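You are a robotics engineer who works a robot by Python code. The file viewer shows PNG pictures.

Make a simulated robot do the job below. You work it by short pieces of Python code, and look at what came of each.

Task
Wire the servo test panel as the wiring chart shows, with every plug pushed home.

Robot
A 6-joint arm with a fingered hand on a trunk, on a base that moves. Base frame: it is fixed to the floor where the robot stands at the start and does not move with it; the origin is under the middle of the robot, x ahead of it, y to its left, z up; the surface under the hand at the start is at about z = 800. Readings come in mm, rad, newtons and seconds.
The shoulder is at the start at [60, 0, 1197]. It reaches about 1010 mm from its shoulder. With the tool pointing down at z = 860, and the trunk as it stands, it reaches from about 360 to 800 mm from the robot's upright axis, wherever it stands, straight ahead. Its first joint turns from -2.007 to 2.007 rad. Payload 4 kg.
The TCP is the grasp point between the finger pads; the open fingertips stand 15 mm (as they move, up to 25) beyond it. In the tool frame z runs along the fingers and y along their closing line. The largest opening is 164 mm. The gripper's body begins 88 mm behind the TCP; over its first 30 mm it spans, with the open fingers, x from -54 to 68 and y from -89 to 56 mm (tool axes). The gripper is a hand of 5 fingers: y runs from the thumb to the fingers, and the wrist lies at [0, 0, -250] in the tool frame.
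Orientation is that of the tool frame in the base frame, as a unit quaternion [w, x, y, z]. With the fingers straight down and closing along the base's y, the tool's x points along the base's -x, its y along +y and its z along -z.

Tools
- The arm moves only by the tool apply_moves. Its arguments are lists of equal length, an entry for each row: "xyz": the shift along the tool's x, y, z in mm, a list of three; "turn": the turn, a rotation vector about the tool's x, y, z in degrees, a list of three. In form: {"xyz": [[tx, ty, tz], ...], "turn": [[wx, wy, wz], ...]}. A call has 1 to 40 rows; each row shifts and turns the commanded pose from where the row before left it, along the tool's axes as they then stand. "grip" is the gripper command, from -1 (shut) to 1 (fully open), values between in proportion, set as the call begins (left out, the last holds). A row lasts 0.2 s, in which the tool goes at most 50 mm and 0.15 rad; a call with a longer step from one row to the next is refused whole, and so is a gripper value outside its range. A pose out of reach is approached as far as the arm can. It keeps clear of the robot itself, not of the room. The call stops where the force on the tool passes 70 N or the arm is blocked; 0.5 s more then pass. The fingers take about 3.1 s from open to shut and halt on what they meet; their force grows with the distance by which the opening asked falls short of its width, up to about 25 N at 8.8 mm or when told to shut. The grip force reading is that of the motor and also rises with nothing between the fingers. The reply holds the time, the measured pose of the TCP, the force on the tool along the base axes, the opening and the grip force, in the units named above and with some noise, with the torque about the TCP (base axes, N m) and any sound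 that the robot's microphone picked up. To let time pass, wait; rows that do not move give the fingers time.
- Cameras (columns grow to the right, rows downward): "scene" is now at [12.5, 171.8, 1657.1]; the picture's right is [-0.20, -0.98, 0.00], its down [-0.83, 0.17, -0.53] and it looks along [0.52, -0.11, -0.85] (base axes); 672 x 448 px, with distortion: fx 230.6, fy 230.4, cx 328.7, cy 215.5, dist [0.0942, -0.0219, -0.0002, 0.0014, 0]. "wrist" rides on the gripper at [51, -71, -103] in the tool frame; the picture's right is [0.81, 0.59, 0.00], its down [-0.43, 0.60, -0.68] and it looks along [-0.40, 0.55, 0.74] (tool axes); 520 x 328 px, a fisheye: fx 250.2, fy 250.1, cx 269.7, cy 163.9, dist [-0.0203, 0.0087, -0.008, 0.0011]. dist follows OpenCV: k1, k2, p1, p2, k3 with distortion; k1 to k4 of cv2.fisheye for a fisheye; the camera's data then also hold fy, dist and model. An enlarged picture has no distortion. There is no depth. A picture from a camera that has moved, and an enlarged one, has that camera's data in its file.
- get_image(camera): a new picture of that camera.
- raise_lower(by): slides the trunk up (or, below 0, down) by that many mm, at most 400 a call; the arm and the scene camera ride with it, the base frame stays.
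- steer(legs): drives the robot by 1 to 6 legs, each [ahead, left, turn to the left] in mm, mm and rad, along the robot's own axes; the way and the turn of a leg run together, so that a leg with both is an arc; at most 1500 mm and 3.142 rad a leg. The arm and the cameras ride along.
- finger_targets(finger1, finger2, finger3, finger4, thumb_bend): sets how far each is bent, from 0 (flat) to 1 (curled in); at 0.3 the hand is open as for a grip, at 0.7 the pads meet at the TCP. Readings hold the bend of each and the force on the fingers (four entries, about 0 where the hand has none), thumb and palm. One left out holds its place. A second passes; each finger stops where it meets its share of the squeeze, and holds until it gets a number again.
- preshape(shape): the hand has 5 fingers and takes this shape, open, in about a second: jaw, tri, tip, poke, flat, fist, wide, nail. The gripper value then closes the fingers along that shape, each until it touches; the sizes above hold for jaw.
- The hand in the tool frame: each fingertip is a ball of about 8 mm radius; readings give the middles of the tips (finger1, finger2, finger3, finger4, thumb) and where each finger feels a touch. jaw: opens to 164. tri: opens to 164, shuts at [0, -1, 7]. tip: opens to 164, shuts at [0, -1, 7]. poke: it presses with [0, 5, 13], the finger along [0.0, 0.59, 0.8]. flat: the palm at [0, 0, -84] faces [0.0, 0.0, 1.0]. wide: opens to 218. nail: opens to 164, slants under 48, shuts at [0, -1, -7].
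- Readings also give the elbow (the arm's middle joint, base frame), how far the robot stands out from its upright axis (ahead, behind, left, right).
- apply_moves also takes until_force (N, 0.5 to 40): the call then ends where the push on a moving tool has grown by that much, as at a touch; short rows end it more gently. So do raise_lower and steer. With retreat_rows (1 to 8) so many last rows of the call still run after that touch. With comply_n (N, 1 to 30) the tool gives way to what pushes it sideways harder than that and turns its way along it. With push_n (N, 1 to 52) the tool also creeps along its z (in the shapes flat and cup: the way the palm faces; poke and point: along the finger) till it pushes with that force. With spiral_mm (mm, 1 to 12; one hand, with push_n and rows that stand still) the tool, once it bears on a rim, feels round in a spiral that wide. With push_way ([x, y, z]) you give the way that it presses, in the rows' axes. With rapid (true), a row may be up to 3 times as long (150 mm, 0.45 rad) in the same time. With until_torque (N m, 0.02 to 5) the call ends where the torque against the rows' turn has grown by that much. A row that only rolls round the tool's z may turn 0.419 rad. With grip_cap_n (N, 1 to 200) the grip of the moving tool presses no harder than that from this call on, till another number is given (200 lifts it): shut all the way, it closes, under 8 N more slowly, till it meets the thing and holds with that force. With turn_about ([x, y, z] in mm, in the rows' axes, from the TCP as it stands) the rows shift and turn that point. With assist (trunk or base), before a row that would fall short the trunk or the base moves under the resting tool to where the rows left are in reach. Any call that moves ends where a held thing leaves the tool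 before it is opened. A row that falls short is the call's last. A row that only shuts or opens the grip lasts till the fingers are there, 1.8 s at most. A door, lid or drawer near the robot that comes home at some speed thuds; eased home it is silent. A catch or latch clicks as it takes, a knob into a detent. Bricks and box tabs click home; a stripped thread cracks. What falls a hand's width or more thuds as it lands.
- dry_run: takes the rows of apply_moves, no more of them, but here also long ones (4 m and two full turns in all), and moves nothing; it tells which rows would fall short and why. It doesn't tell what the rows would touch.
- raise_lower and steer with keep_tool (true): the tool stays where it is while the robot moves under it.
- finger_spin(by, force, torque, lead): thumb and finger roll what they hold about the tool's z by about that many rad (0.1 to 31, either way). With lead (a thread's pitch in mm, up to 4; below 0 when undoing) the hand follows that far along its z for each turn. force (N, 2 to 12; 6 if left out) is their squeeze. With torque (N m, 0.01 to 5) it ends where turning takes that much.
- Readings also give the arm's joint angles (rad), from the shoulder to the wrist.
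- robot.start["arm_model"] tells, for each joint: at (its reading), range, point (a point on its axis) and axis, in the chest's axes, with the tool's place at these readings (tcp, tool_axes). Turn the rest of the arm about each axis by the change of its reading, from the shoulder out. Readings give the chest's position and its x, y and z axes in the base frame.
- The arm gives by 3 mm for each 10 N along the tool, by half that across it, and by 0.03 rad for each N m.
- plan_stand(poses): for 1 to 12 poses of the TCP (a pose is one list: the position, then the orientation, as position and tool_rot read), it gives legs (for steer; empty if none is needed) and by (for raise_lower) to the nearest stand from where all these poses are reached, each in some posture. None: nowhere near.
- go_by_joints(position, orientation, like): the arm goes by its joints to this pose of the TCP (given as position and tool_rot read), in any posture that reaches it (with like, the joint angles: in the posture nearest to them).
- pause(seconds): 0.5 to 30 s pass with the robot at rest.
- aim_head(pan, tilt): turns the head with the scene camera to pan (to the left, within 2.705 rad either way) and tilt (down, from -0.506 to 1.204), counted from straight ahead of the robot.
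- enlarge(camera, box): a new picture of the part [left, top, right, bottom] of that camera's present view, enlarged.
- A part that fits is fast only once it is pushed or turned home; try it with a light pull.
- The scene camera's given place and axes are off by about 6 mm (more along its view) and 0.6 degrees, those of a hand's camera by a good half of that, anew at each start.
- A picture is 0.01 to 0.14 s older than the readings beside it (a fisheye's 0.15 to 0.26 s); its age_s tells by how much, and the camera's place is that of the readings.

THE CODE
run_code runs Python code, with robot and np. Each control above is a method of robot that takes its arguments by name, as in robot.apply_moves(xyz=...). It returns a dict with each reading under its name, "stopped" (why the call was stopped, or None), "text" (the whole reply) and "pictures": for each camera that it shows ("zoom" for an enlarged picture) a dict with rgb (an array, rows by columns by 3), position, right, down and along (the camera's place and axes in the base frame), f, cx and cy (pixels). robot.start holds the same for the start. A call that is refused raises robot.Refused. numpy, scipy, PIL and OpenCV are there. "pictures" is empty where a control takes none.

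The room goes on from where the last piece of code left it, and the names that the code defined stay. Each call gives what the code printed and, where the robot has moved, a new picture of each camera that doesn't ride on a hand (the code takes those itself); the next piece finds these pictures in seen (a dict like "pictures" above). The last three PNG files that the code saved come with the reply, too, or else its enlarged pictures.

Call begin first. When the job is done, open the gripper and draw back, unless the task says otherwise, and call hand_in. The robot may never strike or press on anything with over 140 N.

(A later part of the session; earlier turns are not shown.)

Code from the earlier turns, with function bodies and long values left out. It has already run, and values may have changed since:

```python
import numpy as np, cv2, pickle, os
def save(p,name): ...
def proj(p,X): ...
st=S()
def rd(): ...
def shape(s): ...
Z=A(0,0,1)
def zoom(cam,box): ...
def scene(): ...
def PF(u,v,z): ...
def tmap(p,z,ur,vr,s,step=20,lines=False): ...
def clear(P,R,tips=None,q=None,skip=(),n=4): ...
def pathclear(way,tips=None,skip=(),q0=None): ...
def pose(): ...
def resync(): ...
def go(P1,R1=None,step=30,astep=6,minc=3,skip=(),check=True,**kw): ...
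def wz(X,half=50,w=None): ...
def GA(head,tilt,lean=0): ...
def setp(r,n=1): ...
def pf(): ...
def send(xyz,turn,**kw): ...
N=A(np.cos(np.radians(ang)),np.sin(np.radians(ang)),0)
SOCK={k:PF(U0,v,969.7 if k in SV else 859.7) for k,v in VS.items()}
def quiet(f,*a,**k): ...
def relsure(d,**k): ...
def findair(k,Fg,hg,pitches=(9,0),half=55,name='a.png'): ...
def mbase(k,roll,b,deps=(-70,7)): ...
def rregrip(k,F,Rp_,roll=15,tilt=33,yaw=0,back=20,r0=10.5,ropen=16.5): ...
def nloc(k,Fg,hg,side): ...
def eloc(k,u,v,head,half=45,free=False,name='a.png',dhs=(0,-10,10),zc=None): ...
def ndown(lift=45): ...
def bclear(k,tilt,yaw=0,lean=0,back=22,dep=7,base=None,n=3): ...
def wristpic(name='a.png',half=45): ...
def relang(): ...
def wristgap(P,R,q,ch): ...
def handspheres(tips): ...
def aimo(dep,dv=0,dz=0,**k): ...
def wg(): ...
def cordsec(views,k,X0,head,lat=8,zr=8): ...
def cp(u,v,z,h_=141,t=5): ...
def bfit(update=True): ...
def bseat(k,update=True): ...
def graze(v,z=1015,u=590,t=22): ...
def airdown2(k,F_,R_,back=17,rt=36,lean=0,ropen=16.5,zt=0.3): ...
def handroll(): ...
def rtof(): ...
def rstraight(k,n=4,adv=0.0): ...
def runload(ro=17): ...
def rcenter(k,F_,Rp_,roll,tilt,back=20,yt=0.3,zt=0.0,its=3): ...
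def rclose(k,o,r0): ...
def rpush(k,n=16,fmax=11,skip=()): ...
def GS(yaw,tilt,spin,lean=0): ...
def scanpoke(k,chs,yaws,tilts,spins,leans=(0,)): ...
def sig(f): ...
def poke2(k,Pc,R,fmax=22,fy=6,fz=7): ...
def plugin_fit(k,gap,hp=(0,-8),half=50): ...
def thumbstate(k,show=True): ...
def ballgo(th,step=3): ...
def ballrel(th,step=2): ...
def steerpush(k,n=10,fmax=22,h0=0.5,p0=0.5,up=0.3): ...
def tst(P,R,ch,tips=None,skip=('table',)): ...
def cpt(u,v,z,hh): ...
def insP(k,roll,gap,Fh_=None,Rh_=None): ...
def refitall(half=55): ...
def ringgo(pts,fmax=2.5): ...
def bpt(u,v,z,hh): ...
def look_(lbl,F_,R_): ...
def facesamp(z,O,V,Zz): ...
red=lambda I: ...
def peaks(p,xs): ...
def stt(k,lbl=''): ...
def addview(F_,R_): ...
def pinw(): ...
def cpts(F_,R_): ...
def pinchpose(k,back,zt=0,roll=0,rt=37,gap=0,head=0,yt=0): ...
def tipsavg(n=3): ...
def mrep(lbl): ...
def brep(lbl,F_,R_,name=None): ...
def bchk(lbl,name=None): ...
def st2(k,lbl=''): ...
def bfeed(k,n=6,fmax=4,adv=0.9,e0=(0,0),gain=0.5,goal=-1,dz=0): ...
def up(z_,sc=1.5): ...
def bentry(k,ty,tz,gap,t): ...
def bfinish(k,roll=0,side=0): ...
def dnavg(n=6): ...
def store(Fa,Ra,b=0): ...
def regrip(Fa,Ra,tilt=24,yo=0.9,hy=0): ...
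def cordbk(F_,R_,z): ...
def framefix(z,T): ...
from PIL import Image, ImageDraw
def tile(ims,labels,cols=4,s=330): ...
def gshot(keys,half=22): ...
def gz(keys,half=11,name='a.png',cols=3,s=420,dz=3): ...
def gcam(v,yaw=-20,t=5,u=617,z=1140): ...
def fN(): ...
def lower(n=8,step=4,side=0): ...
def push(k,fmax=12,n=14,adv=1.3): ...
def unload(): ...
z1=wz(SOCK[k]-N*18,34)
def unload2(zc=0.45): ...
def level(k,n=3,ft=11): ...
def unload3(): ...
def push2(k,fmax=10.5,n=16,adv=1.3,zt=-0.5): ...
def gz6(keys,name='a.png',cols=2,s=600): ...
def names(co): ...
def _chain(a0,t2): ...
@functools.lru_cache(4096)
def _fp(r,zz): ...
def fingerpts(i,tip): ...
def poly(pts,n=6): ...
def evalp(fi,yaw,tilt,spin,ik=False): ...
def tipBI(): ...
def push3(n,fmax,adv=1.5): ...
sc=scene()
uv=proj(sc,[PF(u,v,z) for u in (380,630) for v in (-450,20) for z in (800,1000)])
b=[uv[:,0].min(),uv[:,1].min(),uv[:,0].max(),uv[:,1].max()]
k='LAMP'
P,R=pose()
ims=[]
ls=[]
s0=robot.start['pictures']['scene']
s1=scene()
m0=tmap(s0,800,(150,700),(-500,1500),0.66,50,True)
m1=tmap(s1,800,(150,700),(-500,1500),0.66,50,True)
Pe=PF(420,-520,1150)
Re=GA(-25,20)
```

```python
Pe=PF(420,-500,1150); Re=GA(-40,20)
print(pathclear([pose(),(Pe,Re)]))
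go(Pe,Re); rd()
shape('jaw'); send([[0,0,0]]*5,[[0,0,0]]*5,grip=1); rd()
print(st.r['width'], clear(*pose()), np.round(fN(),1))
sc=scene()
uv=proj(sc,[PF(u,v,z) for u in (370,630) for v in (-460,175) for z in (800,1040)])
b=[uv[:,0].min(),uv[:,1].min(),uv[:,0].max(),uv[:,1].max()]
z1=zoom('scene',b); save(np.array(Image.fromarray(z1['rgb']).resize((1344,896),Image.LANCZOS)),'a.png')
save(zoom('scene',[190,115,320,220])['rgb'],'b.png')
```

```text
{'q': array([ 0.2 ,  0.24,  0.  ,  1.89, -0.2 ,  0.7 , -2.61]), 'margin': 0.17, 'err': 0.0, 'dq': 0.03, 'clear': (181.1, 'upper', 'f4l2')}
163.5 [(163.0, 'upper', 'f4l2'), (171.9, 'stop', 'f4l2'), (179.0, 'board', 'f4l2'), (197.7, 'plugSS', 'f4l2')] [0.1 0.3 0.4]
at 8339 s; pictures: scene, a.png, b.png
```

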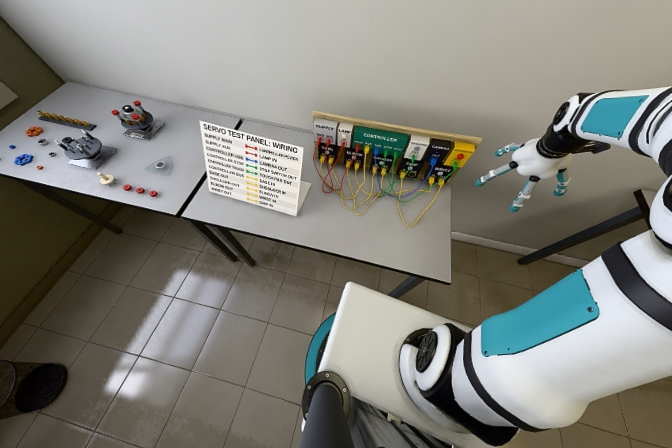

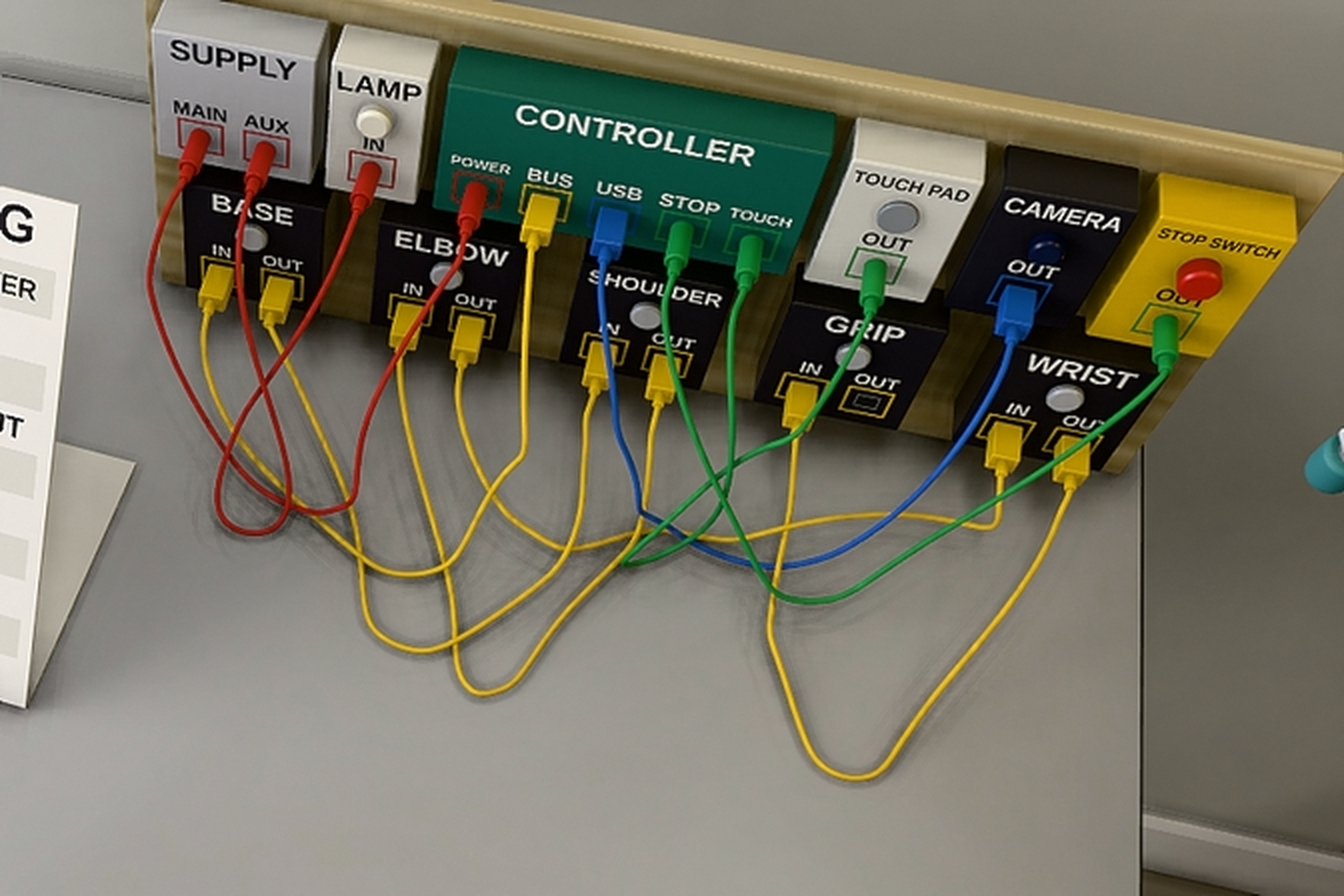

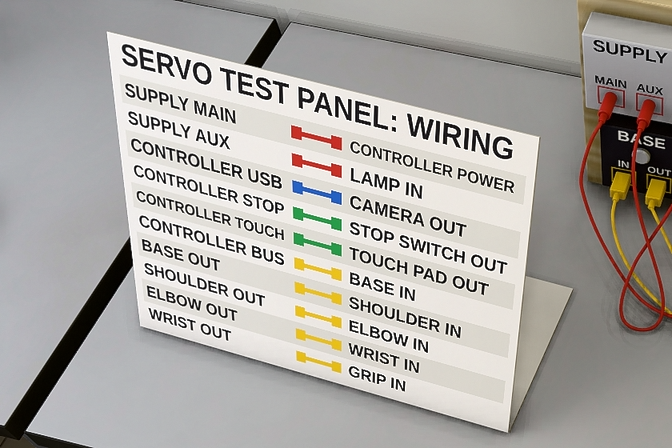

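Request:
hand_in()

```text
Handed in.
```

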